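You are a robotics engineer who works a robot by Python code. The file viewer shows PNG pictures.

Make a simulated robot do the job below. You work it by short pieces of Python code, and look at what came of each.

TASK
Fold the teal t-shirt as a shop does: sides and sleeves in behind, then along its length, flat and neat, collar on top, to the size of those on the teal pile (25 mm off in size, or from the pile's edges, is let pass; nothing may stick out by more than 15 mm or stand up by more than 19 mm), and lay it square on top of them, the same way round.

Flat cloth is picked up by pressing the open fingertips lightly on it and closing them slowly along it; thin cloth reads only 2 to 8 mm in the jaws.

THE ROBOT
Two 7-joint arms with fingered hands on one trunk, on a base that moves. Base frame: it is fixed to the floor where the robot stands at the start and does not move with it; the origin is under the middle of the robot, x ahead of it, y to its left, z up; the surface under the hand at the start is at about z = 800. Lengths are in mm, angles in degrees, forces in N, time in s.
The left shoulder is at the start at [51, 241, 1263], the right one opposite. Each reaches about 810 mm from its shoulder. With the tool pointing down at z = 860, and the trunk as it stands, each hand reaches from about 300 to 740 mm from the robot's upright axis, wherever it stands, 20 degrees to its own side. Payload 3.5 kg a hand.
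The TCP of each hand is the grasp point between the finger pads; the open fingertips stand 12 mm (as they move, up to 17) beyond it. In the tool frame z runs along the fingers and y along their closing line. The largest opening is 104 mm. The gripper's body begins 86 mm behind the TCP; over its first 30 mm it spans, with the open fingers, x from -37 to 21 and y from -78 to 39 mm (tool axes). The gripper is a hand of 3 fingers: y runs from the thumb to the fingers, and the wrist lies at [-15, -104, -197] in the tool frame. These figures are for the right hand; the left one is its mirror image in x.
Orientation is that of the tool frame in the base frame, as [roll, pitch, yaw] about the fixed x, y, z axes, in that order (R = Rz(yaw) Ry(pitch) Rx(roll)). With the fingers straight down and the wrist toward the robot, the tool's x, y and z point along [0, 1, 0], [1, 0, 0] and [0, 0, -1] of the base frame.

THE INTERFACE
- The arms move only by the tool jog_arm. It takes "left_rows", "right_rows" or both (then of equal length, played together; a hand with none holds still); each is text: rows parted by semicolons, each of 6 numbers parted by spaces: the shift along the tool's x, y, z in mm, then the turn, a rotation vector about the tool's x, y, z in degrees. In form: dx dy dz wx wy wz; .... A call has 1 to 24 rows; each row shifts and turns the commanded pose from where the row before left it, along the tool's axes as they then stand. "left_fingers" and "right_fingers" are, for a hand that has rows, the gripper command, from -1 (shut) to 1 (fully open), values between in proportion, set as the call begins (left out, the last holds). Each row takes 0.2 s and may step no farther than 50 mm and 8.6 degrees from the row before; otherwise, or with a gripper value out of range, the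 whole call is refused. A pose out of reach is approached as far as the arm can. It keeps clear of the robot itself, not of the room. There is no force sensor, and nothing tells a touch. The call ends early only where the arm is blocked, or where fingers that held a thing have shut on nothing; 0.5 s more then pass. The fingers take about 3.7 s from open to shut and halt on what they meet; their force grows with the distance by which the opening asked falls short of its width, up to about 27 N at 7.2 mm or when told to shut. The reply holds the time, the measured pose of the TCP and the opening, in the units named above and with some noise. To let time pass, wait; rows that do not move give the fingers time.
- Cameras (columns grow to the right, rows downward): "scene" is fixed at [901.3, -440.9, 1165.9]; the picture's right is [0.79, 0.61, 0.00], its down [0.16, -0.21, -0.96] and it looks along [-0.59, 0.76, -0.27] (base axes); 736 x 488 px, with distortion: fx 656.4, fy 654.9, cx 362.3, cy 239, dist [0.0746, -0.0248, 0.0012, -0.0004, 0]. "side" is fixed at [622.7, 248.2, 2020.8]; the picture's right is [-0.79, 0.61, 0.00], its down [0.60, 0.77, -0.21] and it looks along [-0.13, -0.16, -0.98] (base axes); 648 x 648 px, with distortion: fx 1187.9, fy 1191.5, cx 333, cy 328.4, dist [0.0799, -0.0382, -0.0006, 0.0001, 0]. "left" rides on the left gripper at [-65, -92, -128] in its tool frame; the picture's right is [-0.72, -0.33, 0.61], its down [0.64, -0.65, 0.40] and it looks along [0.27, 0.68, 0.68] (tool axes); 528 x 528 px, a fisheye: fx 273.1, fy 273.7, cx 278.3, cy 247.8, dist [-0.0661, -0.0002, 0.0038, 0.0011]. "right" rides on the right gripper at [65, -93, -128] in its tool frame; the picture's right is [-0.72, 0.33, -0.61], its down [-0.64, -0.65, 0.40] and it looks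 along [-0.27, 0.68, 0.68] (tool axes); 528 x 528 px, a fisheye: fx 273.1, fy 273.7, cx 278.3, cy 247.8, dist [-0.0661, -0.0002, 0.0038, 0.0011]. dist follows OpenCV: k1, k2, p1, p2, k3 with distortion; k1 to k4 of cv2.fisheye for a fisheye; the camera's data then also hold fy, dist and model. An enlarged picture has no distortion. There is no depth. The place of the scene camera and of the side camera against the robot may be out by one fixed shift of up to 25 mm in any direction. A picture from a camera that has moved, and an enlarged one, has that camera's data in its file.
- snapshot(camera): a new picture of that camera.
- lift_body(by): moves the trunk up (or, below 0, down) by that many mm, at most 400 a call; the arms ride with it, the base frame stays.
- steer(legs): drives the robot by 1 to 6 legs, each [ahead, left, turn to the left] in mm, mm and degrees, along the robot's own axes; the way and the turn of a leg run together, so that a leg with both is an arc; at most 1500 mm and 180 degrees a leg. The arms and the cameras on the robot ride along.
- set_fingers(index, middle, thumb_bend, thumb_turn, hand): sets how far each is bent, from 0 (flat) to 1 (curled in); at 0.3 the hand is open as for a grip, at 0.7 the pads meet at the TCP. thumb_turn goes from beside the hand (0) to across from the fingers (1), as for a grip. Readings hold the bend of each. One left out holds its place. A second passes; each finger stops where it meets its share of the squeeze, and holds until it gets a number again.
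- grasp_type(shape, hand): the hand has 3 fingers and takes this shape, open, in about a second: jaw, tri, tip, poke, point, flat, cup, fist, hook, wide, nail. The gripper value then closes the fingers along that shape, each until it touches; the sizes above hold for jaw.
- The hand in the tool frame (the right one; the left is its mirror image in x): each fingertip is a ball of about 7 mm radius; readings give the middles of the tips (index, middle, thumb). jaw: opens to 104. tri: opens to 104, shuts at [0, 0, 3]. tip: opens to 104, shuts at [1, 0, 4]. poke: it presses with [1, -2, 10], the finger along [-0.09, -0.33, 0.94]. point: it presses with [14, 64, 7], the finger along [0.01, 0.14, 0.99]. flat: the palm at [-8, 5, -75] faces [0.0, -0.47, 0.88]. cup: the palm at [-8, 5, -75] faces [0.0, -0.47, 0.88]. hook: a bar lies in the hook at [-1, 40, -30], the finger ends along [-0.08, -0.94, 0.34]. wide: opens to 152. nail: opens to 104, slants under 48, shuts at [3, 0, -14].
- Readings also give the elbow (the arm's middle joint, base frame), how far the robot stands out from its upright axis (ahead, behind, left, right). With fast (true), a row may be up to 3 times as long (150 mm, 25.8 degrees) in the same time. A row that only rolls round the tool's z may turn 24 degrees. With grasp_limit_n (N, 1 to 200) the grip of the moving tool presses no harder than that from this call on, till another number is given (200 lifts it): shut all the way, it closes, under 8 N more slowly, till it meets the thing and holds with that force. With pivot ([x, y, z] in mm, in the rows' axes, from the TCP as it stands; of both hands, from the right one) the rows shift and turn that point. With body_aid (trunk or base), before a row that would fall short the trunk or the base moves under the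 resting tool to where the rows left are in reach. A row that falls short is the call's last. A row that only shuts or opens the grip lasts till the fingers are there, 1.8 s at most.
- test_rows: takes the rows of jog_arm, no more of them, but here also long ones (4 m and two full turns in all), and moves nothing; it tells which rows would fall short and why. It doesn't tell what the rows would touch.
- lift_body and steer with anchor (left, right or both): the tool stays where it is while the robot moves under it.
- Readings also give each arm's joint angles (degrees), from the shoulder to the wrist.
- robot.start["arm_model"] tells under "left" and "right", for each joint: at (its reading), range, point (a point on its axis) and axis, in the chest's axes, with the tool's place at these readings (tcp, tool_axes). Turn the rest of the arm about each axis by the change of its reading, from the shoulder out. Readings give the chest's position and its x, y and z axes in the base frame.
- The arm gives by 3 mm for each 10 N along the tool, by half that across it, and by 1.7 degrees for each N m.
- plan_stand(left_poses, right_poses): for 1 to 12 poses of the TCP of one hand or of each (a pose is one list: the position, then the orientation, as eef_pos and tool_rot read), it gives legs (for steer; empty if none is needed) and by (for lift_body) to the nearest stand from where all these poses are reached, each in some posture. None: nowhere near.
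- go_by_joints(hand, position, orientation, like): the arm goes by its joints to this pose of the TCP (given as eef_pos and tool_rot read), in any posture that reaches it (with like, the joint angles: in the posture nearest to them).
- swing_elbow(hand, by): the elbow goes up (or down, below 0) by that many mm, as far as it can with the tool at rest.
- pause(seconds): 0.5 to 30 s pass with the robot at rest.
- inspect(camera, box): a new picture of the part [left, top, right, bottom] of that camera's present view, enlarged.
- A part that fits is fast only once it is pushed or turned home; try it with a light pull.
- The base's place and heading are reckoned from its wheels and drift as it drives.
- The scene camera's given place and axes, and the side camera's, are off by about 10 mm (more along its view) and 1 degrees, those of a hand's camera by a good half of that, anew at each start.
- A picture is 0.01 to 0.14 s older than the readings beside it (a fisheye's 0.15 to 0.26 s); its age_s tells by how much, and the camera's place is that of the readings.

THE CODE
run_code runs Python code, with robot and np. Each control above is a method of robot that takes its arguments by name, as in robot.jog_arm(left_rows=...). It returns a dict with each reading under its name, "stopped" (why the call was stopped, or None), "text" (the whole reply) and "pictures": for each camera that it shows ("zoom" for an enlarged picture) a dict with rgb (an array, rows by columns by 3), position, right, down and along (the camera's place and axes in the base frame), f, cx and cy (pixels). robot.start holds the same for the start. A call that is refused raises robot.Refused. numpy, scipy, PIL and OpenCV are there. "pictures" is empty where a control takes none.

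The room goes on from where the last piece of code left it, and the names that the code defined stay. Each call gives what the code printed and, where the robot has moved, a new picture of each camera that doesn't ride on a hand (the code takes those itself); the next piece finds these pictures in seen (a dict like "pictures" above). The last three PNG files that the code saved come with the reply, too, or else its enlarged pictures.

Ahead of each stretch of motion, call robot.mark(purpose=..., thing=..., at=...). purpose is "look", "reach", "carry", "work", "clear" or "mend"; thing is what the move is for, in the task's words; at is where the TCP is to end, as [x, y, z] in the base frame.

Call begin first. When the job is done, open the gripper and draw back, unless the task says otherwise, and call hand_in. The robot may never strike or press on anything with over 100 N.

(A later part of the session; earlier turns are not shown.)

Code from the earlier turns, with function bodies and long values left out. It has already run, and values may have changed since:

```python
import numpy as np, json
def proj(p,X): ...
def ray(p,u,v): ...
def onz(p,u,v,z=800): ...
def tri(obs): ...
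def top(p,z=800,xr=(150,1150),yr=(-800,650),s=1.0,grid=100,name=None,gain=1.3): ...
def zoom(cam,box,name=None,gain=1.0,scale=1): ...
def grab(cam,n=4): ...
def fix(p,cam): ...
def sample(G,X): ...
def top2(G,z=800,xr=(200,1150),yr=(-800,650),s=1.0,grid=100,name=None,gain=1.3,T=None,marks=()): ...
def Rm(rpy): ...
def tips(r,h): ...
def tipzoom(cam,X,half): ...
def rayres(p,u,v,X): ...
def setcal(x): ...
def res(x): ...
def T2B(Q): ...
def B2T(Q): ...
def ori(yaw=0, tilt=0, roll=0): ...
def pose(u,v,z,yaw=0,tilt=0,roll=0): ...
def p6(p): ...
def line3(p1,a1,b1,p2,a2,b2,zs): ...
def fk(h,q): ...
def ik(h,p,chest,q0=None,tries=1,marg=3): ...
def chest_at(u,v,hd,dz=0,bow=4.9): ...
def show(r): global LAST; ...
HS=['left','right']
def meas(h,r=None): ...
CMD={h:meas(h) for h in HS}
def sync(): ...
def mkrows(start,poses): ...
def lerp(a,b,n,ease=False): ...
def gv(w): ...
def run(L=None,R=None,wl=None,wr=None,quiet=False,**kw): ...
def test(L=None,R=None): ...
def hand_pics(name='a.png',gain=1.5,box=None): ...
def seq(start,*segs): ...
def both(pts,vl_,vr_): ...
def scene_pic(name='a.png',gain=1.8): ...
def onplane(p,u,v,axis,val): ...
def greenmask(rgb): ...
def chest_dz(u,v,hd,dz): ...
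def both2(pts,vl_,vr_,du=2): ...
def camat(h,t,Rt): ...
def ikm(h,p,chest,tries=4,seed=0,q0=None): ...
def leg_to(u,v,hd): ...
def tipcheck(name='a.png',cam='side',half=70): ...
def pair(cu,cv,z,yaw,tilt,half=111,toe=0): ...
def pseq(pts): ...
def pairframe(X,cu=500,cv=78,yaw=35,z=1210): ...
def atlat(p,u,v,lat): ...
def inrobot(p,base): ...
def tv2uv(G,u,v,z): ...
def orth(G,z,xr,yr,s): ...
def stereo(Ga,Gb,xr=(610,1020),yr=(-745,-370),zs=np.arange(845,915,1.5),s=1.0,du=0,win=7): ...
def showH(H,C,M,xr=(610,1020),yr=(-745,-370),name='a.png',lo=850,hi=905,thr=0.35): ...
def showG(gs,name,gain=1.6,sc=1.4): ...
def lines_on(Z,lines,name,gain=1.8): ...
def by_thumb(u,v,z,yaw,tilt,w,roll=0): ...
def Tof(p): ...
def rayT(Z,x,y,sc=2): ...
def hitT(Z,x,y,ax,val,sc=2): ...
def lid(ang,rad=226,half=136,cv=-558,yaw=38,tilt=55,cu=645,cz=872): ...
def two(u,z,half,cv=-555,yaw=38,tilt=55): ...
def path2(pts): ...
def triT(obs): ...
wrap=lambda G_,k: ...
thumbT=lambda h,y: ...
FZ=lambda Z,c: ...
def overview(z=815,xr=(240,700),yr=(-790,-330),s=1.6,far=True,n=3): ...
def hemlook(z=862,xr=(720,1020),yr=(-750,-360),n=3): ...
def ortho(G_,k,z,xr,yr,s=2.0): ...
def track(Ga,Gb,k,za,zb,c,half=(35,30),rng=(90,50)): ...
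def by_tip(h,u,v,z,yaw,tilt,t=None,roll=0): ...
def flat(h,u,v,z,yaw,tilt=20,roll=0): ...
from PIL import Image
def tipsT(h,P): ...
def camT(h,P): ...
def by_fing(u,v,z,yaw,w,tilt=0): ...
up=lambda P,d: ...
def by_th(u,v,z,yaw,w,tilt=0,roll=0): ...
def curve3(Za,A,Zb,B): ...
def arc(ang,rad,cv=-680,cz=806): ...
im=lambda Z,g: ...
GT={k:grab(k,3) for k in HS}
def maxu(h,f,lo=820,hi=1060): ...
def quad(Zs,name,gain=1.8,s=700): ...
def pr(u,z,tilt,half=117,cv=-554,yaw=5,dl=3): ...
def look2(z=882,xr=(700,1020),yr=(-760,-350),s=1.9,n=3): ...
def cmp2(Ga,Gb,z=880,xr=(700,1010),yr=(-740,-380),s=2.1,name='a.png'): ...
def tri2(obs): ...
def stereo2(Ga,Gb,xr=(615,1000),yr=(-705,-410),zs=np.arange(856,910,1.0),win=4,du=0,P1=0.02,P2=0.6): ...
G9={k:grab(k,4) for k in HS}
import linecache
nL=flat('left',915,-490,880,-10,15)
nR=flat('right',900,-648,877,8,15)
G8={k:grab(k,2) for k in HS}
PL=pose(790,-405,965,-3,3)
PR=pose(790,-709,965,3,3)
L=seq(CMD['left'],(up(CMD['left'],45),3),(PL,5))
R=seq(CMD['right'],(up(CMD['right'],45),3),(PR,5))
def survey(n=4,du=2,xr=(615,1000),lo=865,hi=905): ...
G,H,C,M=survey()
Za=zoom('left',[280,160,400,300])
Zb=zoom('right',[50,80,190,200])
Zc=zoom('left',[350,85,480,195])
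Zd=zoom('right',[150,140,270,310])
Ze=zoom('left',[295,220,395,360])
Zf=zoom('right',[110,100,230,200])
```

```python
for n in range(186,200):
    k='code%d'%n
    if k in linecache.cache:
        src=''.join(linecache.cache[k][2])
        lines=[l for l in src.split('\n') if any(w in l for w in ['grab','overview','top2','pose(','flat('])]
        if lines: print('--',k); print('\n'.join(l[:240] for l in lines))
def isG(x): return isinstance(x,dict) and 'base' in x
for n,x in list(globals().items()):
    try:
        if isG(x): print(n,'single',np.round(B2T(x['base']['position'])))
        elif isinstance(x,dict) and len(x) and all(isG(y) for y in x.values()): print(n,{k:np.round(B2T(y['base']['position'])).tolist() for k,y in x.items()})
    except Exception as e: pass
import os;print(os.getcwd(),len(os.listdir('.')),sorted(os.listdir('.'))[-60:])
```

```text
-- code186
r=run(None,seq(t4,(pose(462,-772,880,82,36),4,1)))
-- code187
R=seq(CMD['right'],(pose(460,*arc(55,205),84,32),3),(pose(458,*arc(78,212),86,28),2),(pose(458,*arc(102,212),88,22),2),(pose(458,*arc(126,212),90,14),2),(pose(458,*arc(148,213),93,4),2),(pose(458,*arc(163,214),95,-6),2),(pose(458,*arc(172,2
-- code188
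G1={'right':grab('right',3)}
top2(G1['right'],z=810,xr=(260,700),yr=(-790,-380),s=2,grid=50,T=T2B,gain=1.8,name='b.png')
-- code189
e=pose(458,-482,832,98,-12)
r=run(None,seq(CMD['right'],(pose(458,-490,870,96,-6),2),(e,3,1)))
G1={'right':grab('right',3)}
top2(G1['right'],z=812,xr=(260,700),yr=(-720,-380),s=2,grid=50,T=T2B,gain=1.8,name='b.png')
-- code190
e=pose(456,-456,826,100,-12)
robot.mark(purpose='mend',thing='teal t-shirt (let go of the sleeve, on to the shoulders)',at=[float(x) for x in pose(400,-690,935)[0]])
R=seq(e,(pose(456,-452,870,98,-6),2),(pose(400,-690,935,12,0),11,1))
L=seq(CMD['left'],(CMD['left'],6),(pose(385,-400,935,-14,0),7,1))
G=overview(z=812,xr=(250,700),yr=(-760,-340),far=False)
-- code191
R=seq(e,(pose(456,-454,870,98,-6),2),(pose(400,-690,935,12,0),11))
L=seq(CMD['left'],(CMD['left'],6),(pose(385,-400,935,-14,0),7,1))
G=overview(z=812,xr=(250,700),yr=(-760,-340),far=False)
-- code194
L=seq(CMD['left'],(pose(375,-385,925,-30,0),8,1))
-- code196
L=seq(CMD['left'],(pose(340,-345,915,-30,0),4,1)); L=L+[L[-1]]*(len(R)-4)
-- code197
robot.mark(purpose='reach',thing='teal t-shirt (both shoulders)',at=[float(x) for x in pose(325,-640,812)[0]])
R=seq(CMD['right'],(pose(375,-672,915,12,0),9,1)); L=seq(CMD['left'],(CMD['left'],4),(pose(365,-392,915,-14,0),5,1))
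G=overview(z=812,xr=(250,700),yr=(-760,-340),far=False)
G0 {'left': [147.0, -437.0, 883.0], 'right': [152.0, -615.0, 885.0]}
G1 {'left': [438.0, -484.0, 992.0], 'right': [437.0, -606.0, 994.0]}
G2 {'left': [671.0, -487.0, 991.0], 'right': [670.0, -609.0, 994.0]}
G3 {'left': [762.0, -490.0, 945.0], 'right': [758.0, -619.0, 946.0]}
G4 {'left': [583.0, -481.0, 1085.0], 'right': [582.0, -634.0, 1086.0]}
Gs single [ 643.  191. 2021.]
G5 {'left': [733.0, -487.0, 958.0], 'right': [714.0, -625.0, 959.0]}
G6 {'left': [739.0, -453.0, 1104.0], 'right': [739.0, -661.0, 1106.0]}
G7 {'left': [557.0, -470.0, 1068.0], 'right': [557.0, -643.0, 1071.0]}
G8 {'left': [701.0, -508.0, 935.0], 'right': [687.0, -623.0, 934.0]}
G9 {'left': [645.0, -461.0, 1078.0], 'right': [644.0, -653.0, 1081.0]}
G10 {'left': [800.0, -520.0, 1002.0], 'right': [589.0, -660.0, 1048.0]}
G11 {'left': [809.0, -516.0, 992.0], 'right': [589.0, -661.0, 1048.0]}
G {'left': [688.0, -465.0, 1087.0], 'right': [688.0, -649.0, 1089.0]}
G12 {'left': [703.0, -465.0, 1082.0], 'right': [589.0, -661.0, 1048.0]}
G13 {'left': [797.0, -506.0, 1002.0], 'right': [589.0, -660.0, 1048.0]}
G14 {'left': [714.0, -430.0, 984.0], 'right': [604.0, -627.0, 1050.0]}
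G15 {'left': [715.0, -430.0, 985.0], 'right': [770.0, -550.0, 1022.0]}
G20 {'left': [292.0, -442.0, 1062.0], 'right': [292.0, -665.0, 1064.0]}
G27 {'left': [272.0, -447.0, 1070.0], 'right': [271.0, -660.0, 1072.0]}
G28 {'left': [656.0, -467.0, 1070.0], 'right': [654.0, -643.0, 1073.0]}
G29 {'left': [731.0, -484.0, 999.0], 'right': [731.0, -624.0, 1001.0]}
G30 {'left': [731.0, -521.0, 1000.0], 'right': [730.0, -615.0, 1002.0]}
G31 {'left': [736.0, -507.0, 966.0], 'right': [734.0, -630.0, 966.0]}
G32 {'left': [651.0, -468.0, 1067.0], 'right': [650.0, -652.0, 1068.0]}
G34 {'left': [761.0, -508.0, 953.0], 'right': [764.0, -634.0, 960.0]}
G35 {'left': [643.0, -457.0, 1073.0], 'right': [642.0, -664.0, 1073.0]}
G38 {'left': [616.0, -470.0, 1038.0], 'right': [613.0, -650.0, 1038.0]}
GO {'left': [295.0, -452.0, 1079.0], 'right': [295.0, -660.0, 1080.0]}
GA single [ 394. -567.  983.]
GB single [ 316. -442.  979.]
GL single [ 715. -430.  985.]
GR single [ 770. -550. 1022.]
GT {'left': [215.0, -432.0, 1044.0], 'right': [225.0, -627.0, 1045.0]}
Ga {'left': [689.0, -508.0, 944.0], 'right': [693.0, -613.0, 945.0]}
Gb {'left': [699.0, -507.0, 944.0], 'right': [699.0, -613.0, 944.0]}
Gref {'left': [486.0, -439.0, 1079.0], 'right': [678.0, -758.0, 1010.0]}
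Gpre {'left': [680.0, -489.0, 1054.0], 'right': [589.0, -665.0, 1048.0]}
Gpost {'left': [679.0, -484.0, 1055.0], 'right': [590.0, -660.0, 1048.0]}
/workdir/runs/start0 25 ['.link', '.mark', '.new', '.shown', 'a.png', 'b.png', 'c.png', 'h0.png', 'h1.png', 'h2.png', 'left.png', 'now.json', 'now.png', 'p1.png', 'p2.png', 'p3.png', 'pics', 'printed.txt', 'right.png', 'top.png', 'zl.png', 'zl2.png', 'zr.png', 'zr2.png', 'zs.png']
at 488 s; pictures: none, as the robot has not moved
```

```python
Image.fromarray(np.hstack([np.array(top2(GT[k],z=812,xr=(260,700),yr=(-720,-340),s=2.0,grid=50,T=T2B,name=None,gain=1.8)) for k in HS])).save('a.png')
Image.fromarray(np.hstack([np.array(top2(G9[k],z=880,xr=(600,1020),yr=(-730,-390),s=2.2,grid=25,T=T2B,name=None,gain=1.8)) for k in HS])).save('b.png')
H9,C9,M9=stereo2(G9['left'],G9['right'],(615,1000),(-705,-410),np.arange(856,920,1.0),du=2)
showH(H9,C9,M9,(615,1000),(-705,-410),'c.png',lo=865,hi=905,thr=0.5)
```

```text
at 488 s; pictures: a.png, b.png, c.png
```

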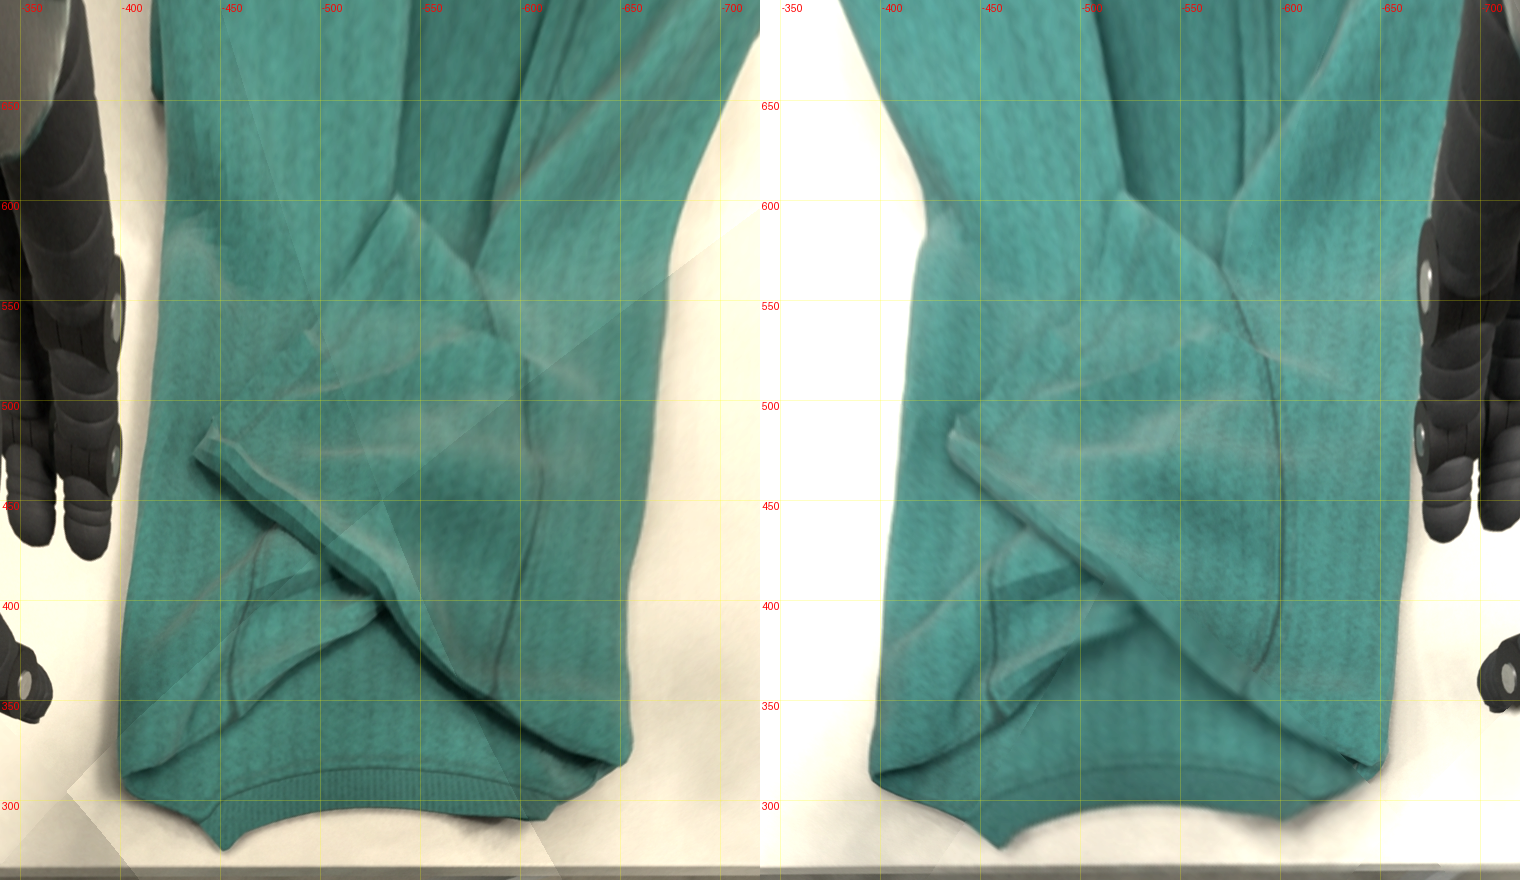

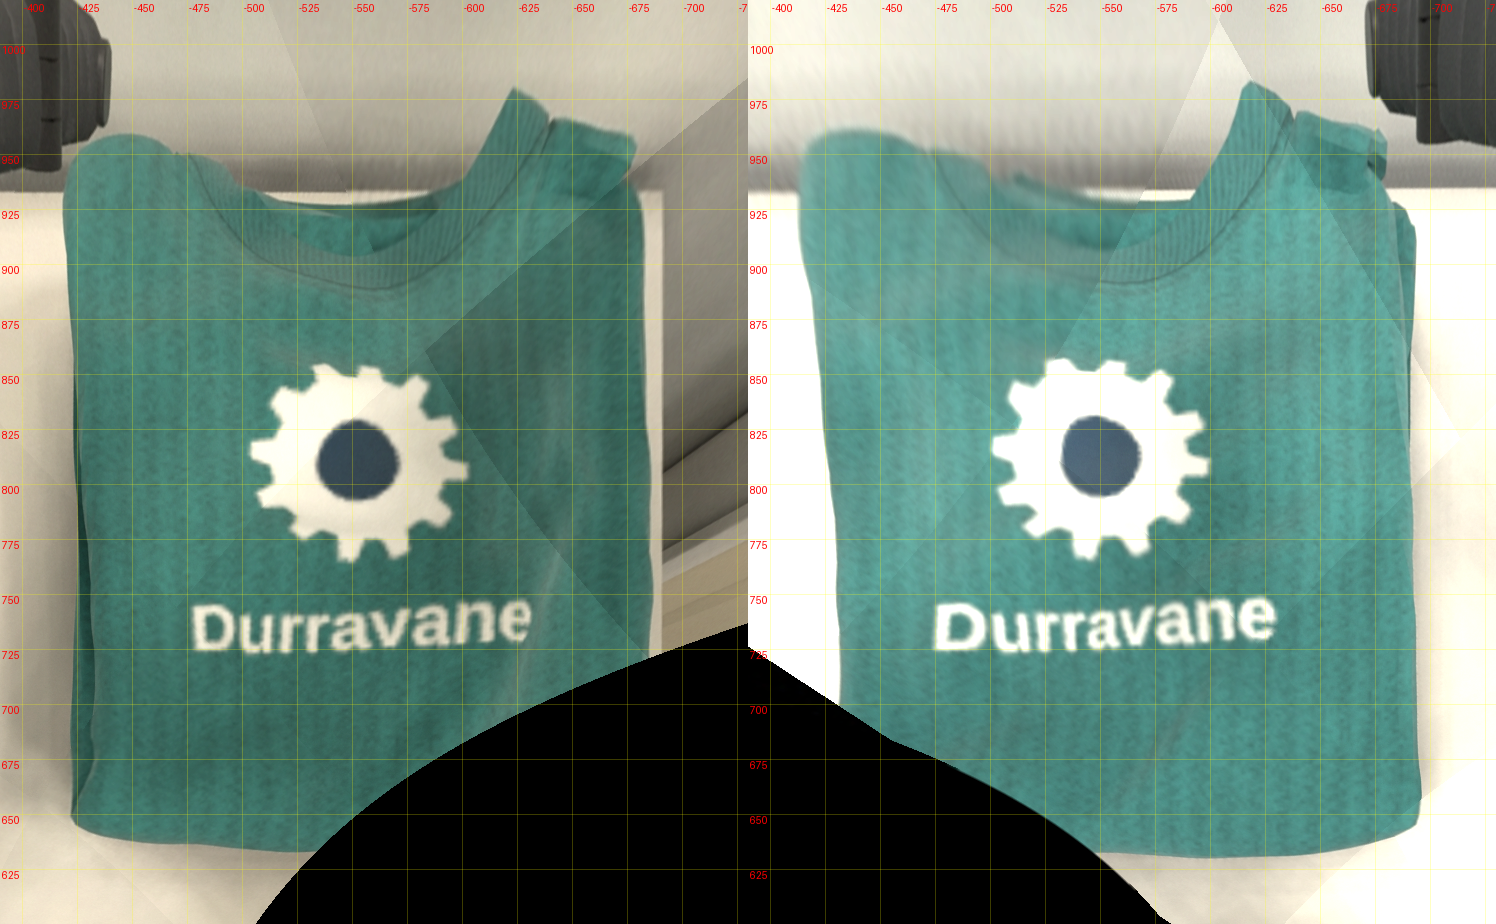

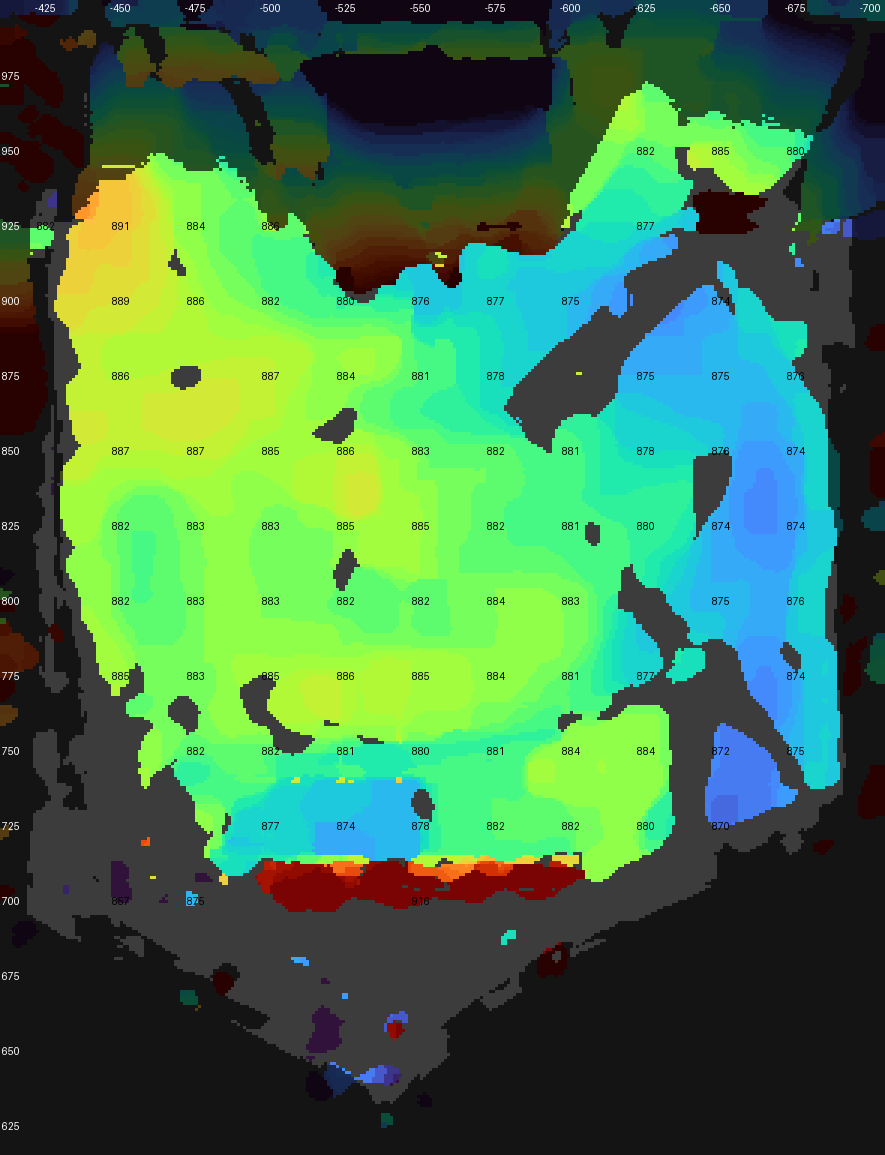

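```python
ZL0=[Za,Ze]  # last left views for triangulation
Za0=zoom('left',[290,210,360,280])
P=pose(865,-300,875,-42,12)
c=chest_dz(115,-530,-1,-108)
print(ikm('left',P,c),camT('left',P))
L=seq(CMD['left'],(pose(825,-335,945,-20,7),4),(P,5))
test(L,None)
quad([Za0,Za0],'a.png',gain=2.0,s=792)
```

```text
(np.float64(5.4), array([ 84,  13, -27,  12,  72, -56, -64]), array([ 491, -241, 1097])) [ 735. -270.  981.]
every row is in reach
left fingertips at the last pose, as now bent (base frame): [[953.0, -284.0, 919.0], [974.0, -272.0, 915.0], [901.0, -280.0, 932.0]]
at 488 s; pictures: scene, side, a.png
```

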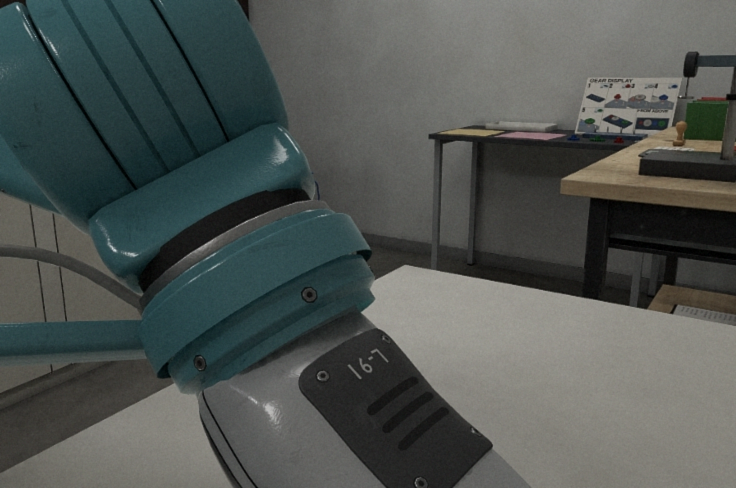

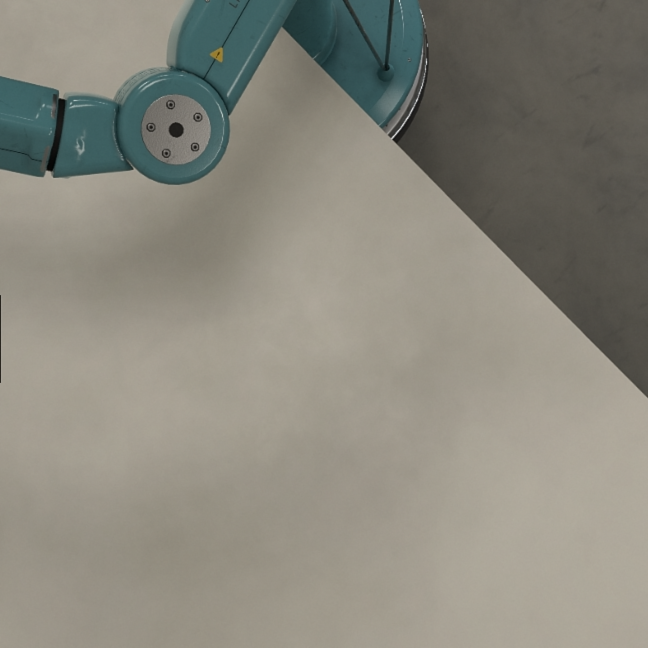

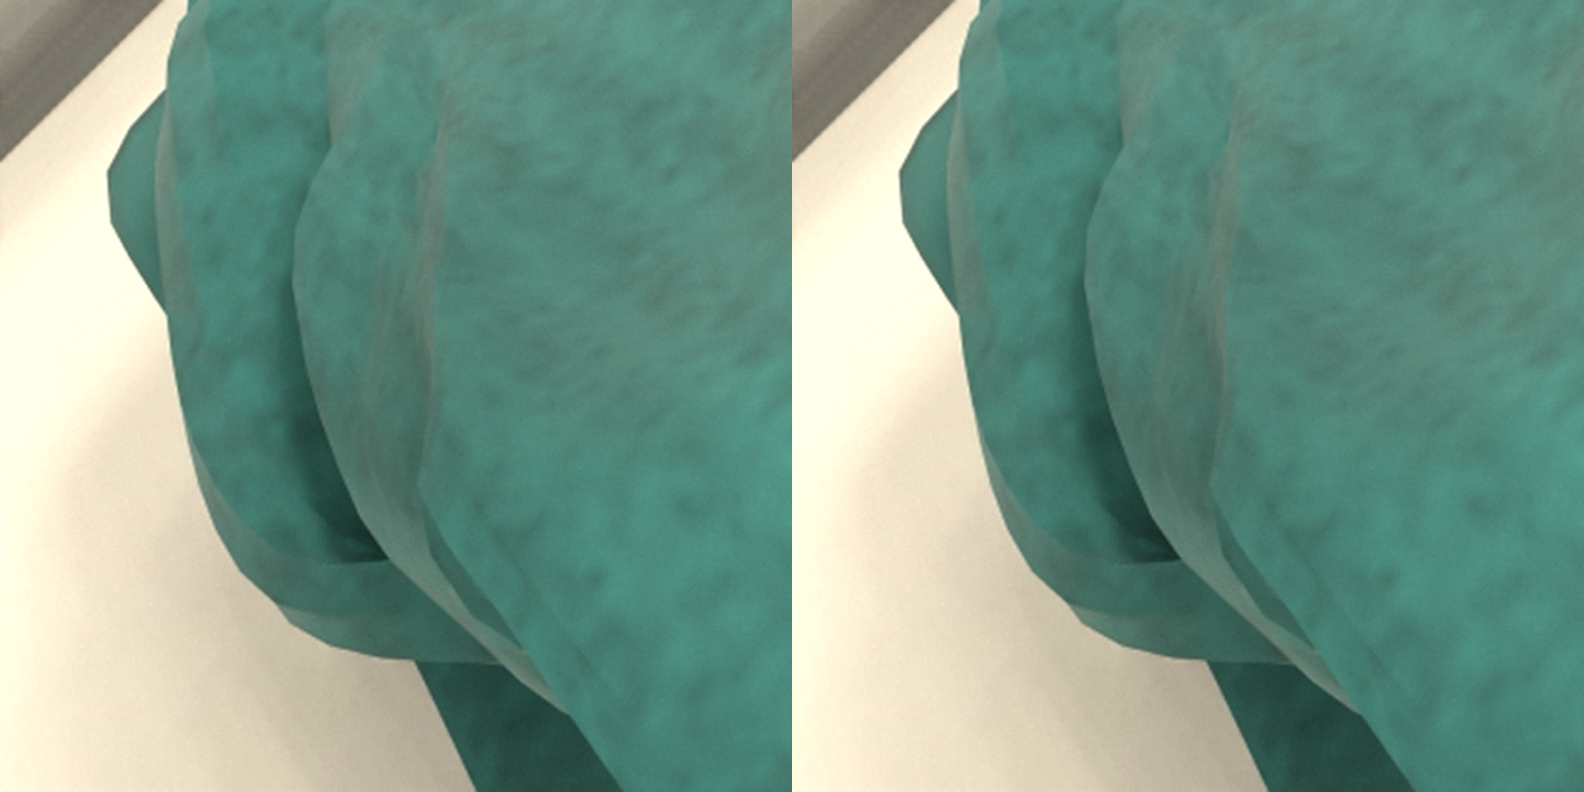

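```python
P=pose(835,-305,875,-40,16)
print(ikm('left',P,c),camT('left',P))
robot.mark(purpose='look',thing='teal t-shirt (left shoulder corner)',at=[float(x) for x in P[0]])
r=robot.grasp_type(shape='jaw',hand='left'); LAST=r
L=seq(CMD['left'],(pose(812,-335,945,-20,9),4),(P,5))
run(L,None,wl=40)
GLs=grab('left',3)
showG([{'left':GLs,'right':G['right']}],'a.png',gain=1.6,sc=1.5)
```

```text
(np.float64(0.0), array([ 67,  26, -35,  50,  75, -53, -42]), array([ 447, -177, 1024])) [ 698. -275.  973.]
left T [ 834.6 -305.5  874.6] rot [163.9, 0.3, 55.2] w 40.3 q [69.3, 30.4, -45.0, 51.9, 83.5, -48.9, -39.8] elb [ 448. -163. 1034.] tips [[-5.3, 26.7, 3.3], [11.1, 27.5, 3.9], [0.0, -28.1, 3.1]]
right T [ 790.2 -709.3  964.9] rot [177.0, -0.1, 98.1] w 96.0 q [70.8, 16.6, -36.0, 77.3, 27.8, -84.8, 25.8] elb [ 455. -848. 1032.] tips [[11.3, 96.2, -25.8], [-10.8, 106.0, -19.8], [40.1, 56.1, -46.9]]
stopped None t 491.8 base [160.1, -517.7, 3.7] chest [ 175. -532. 1157.] bow 9.8 [-251.0, 503.0]
at 492 s; pictures: scene, side, a.png
```

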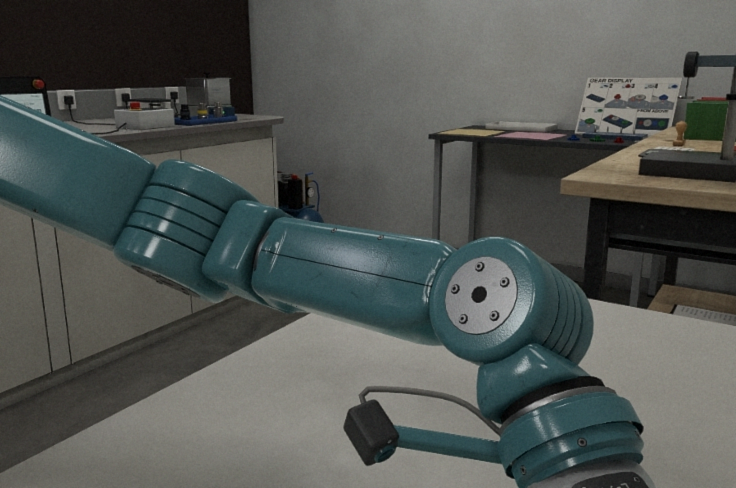

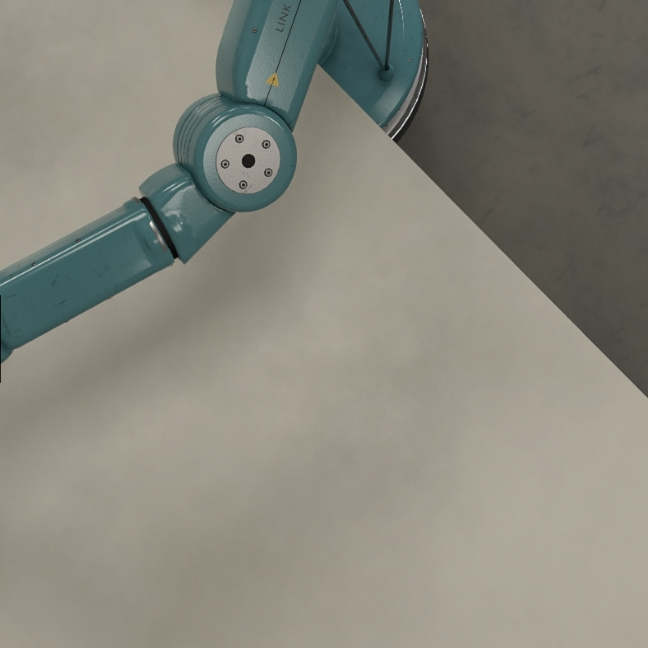

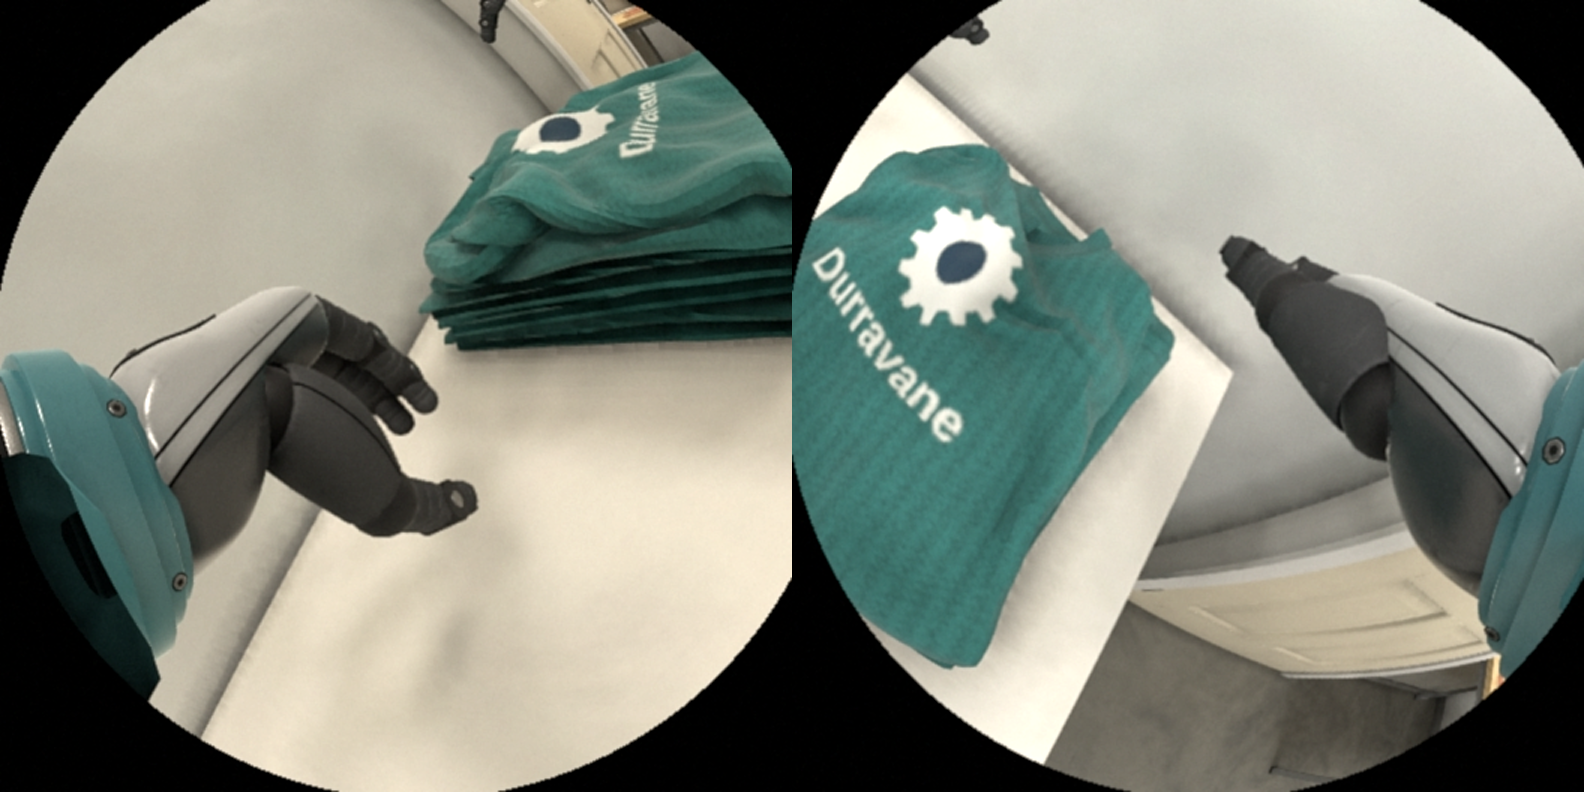

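```python
Zs1=zoom('left',[270,100,400,230])
Zs2=zoom('left',[275,135,345,205])
quad([Zs1,Zs2],'a.png',gain=2.4,s=792)
Zs3=zoom('left',[380,60,528,230])
quad([Zs3,Zs1],'b.png',gain=2.4,s=792)
```

```text
at 492 s; pictures: a.png, b.png
```

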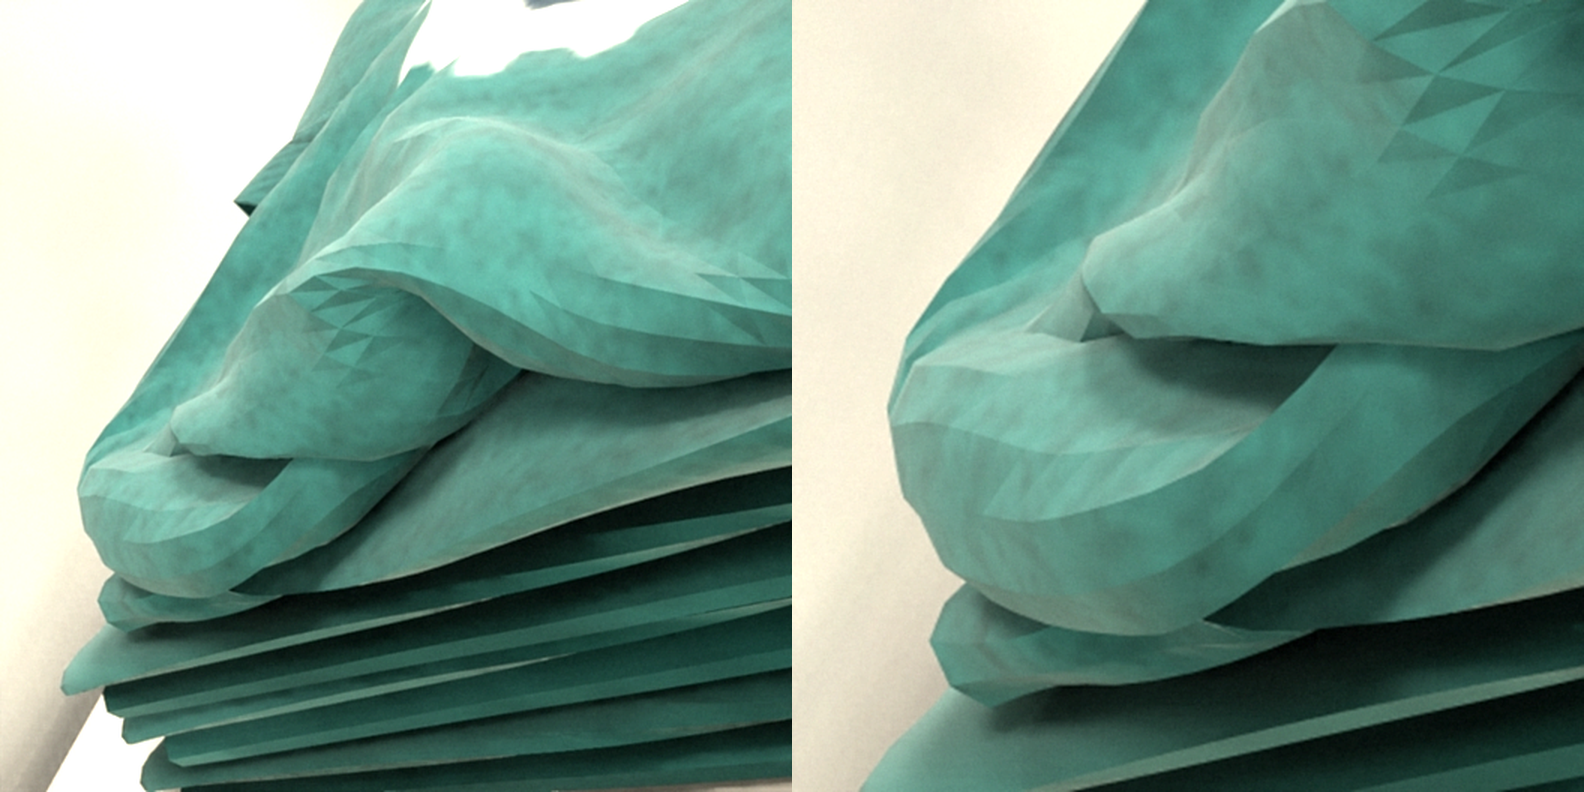

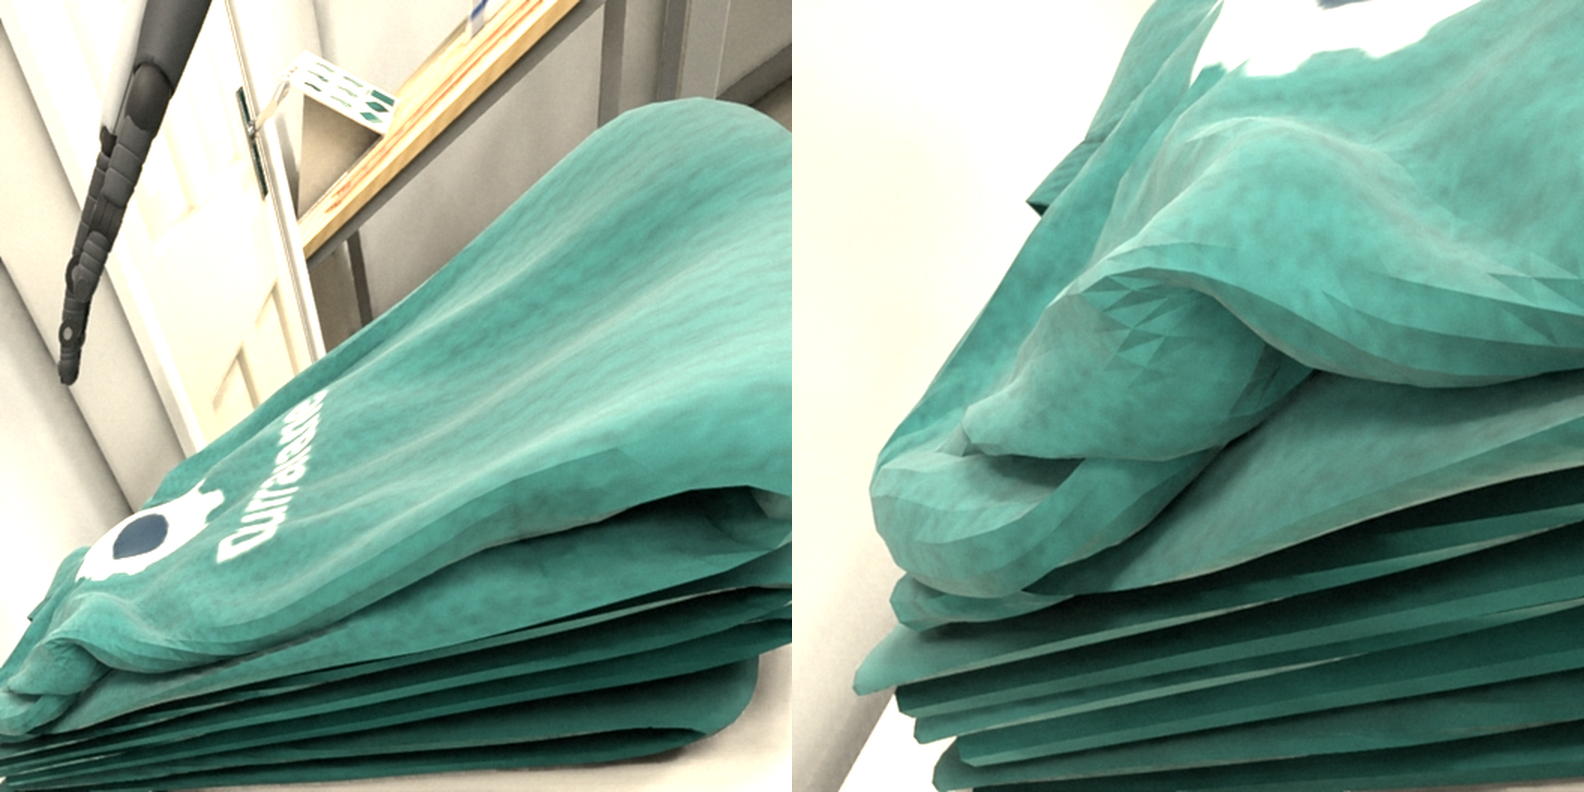

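```python
print('kink',triT([(Za0,332,148,1.5),(Zs2,1085-792,280,1.5)]))
print('corner low',triT([(Za0,290,622,1.5),(Zs2,1205-792,622,1.5)]))
print('fold top',triT([(Za0,422,487,1.5),(Zs1,310,268,1.5)]))
xr=(760,970);yr=(-560,-395)
H2,C2,M2=stereo2(G['left'],GLs,xr,yr,np.arange(856,925,1.0),du=0)
showH(H2,C2,M2,xr,yr,'c.png',lo=865,hi=915,thr=0.45)
Image.fromarray(np.hstack([np.array(top2(g,z=895,xr=(760,970),yr=(-560,-385),s=4,grid=25,T=T2B,name=None,gain=2.0)) for g in [G['left'],GLs]])).save('b.png')
```

```text
kink (array([ 897., -449.,  888.]), [0.3, 0.3])
corner low (array([ 873., -415.,  870.]), [1.1, 1.1])
fold top (array([ 839., -440.,  907.]), [1.4, 1.4])
at 492 s; pictures: c.png, b.png
```

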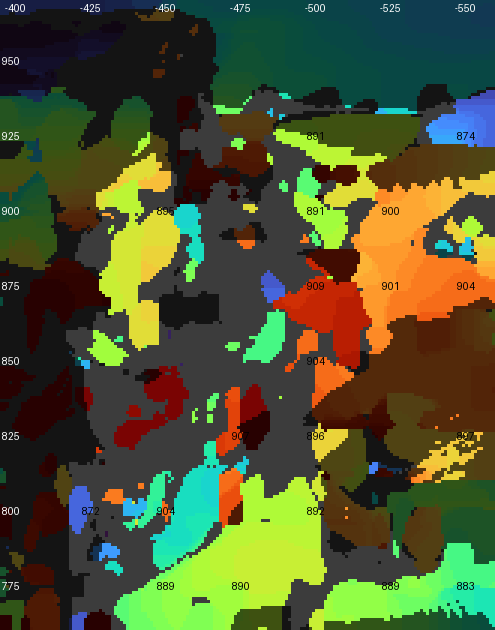

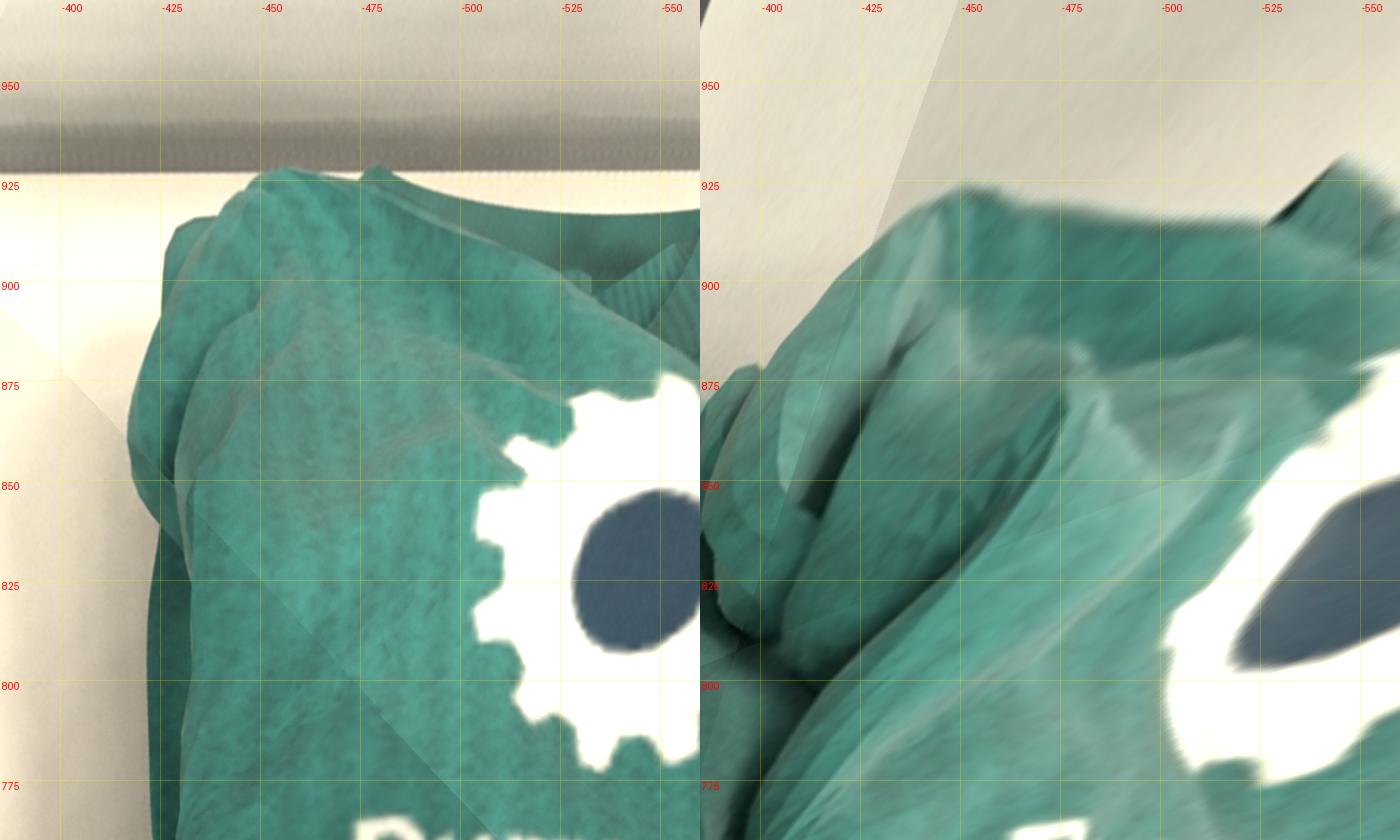

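```python
for u in [865,875,885]:
    for t in [0,5,10,15]:
        e,q,el=ikm('left',pose(u,-460,893,-8,t),c); print(u,t,round(float(e),1),q)
```

```text
865 0 3.1 [ 91  -7 -72  12  61 -49  15]
865 5 0.0 [ 88   3 -76  34  52 -50  31]
865 10 0.0 [ 84   8 -74  46  42 -49  39]
865 15 0.0 [ 81  11 -72  53  33 -48  46]
875 0 11.3 [ 91  -7 -71  11  60 -49  15]
875 5 0.1 [ 90  -3 -77  21  58 -46  23]
875 10 0.0 [ 86   5 -75  38  46 -46  36]
875 15 0.0 [ 83   9 -73  48  36 -46  43]
885 0 19.6 [ 90  -7 -64  11  53 -48  14]
885 5 6.5 [ 90  -7 -70  12  57 -43  16]
885 10 0.0 [ 87   1 -76  29  51 -43  30]
885 15 0.0 [ 84   6 -74  41  39 -42  40]
at 492 s; pictures: none, as the robot has not moved
```

```python
P=pose(873,-462,894,-8,6)
L=seq(CMD['left'],(pose(840,-345,925,-30,13),3),(pose(870,-455,935,-10,7),5),(P,4))
test(L,None)
robot.mark(purpose='mend',thing='teal t-shirt (left shoulder, to open its folded-under end)',at=[float(x) for x in P[0]])
run(L,None,wl=38)
Za=zoom('left',[240,200,400,380])
Zb=zoom('right',[50,70,190,200])
quad([Za,Zb],'a.png',gain=1.9,s=792)
```

```text
every row is in reach
left fingertips at the last pose, as now bent (base frame): [[938.0, -389.0, 892.0], [939.0, -372.0, 892.0], [883.0, -380.0, 887.0]]
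left T [ 872.2 -461.8  893.6] rot [174.0, 0.0, 87.3] w 38.9 q [83.9, 1.5, -60.2, 33.8, 39.0, -52.4, 26.9] elb [ 496. -316. 1085.] tips [[-5.4, 26.0, 4.0], [11.3, 26.7, 4.3], [0.1, -27.1, 2.9]]
right T [ 790.1 -709.1  964.9] rot [177.0, -0.1, 98.1] w 96.0 q [70.8, 16.6, -36.0, 77.3, 27.8, -84.9, 25.8] elb [ 455. -848. 1031.] tips [[11.3, 96.2, -25.8], [-10.8, 106.0, -19.8], [40.1, 56.1, -46.9]]
stopped None t 494.7 base [160.2, -517.7, 3.7] chest [ 175. -531. 1157.] bow 9.8 [-251.0, 503.0]
at 495 s; pictures: scene, side, a.png
```

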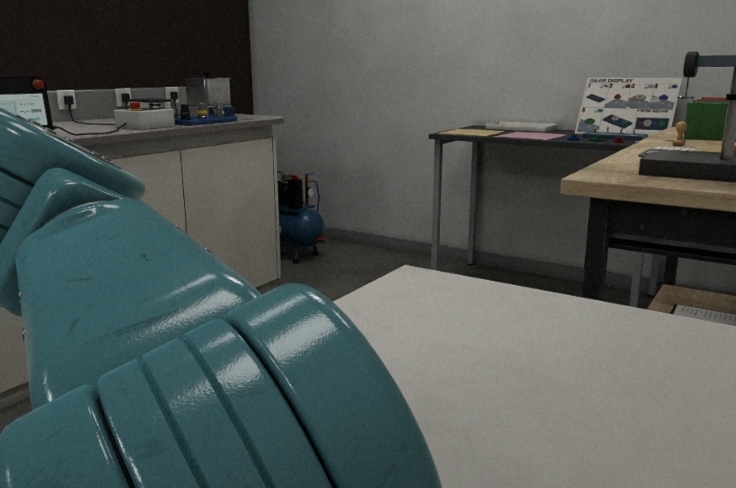

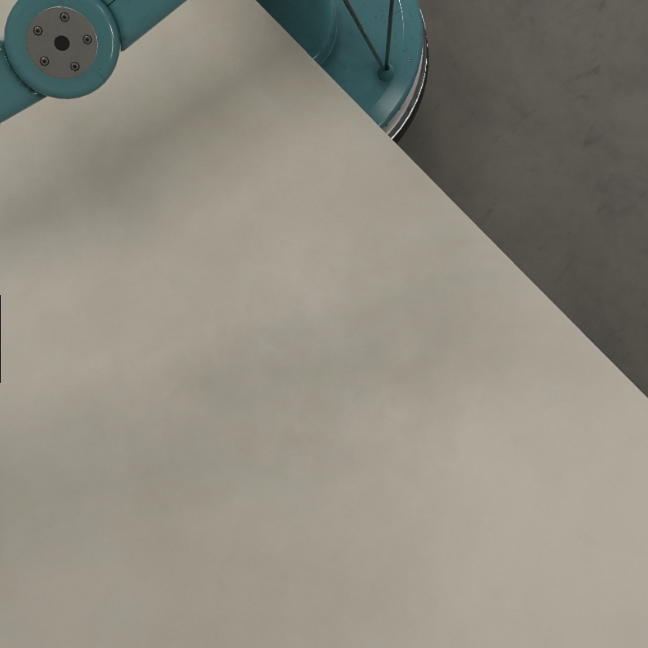

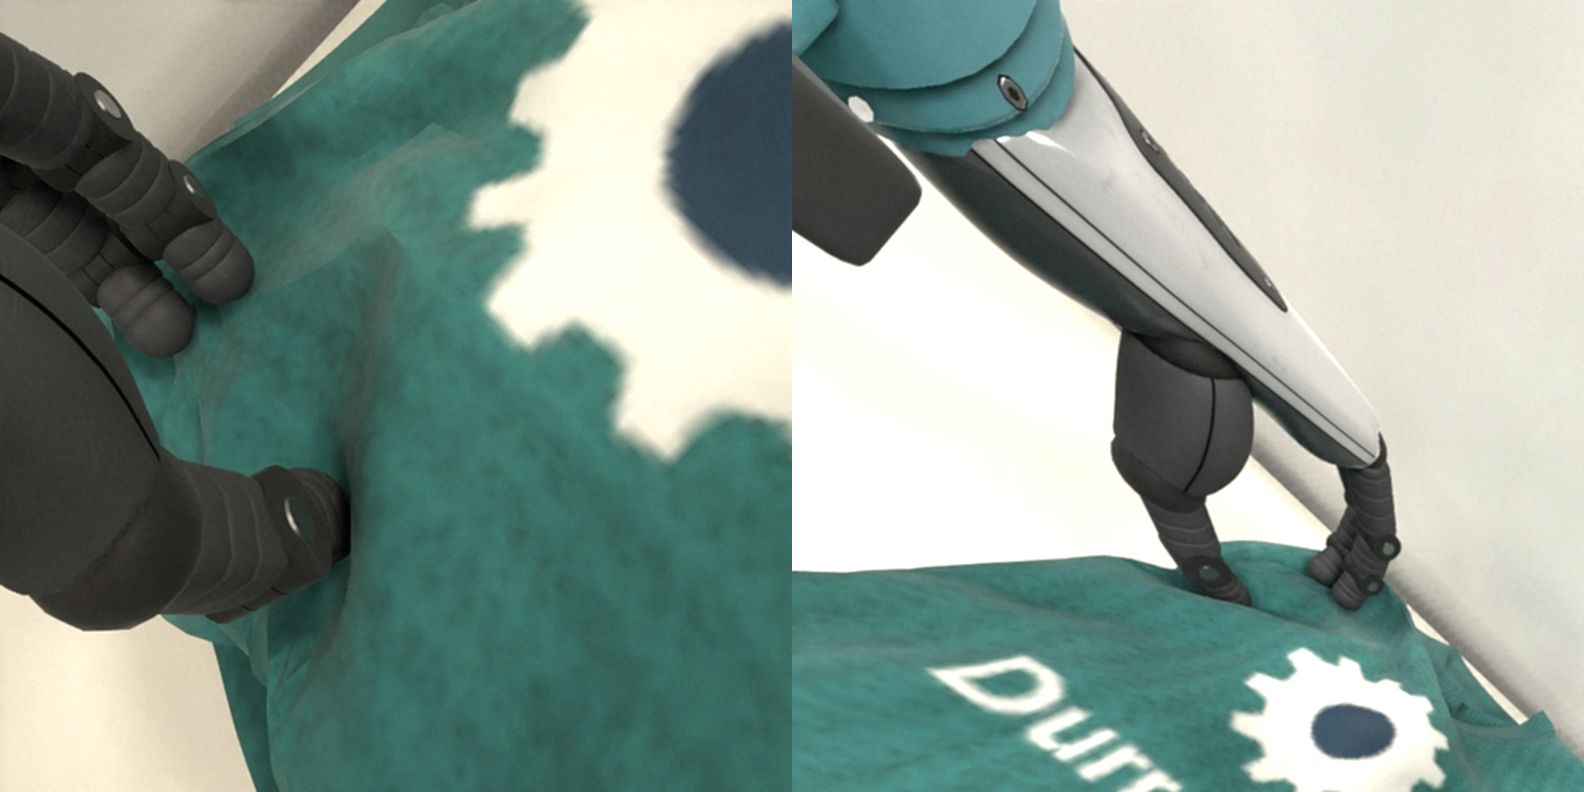

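```python
run(seq(CMD['left'],(pose(873,-462,891,-8,6),9)),None,wl=0)
run(seq(CMD['left'],(pose(862,-463,918,-8,8),4)),None)
Za=zoom('left',[240,200,400,380])
Zb=zoom('right',[50,70,190,200])
quad([Za,Zb],'a.png',gain=1.9,s=792)
```

```text
left T [ 873.3 -462.5  891.3] rot [173.9, 0.0, 87.3] w 0.0 q [84.0, 0.9, -60.1, 32.5, 39.1, -51.6, 26.5] elb [ 495. -319. 1085.] tips [[-6.8, -0.3, 3.6], [10.9, 2.2, 3.9], [1.7, -8.2, 4.9]]
right T [ 790.1 -709.3  964.8] rot [177.0, -0.1, 98.1] w 96.0 q [70.8, 16.6, -36.0, 77.3, 27.8, -84.9, 25.8] elb [ 455. -848. 1031.] tips [[11.3, 96.2, -25.8], [-10.8, 106.0, -19.8], [40.1, 56.1, -46.9]]
stopped None t 498.7 base [160.2, -517.7, 3.7] chest [ 176. -532. 1157.] bow 9.8 [-251.0, 503.0]
left T [ 861.7 -462.4  917. ] rot [171.8, 0.0, 87.4] w 0.0 q [82.3, 7.2, -60.5, 48.4, 35.6, -58.1, 33.5] elb [ 494. -286. 1076.] tips [[-6.8, -0.3, 3.6], [10.9, 2.2, 3.9], [1.7, -8.2, 4.9]]
right T [ 790.2 -709.   964.8] rot [177.0, -0.1, 98.1] w 96.0 q [70.8, 16.6, -36.0, 77.3, 27.8, -84.9, 25.8] elb [ 455. -848. 1031.] tips [[11.3, 96.2, -25.8], [-10.8, 106.0, -19.8], [40.1, 56.1, -46.9]]
stopped None t 500.1 base [160.2, -517.7, 3.7] chest [ 176. -531. 1157.] bow 9.8 [-251.0, 503.0]
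at 500 s; pictures: scene, side, a.png
```

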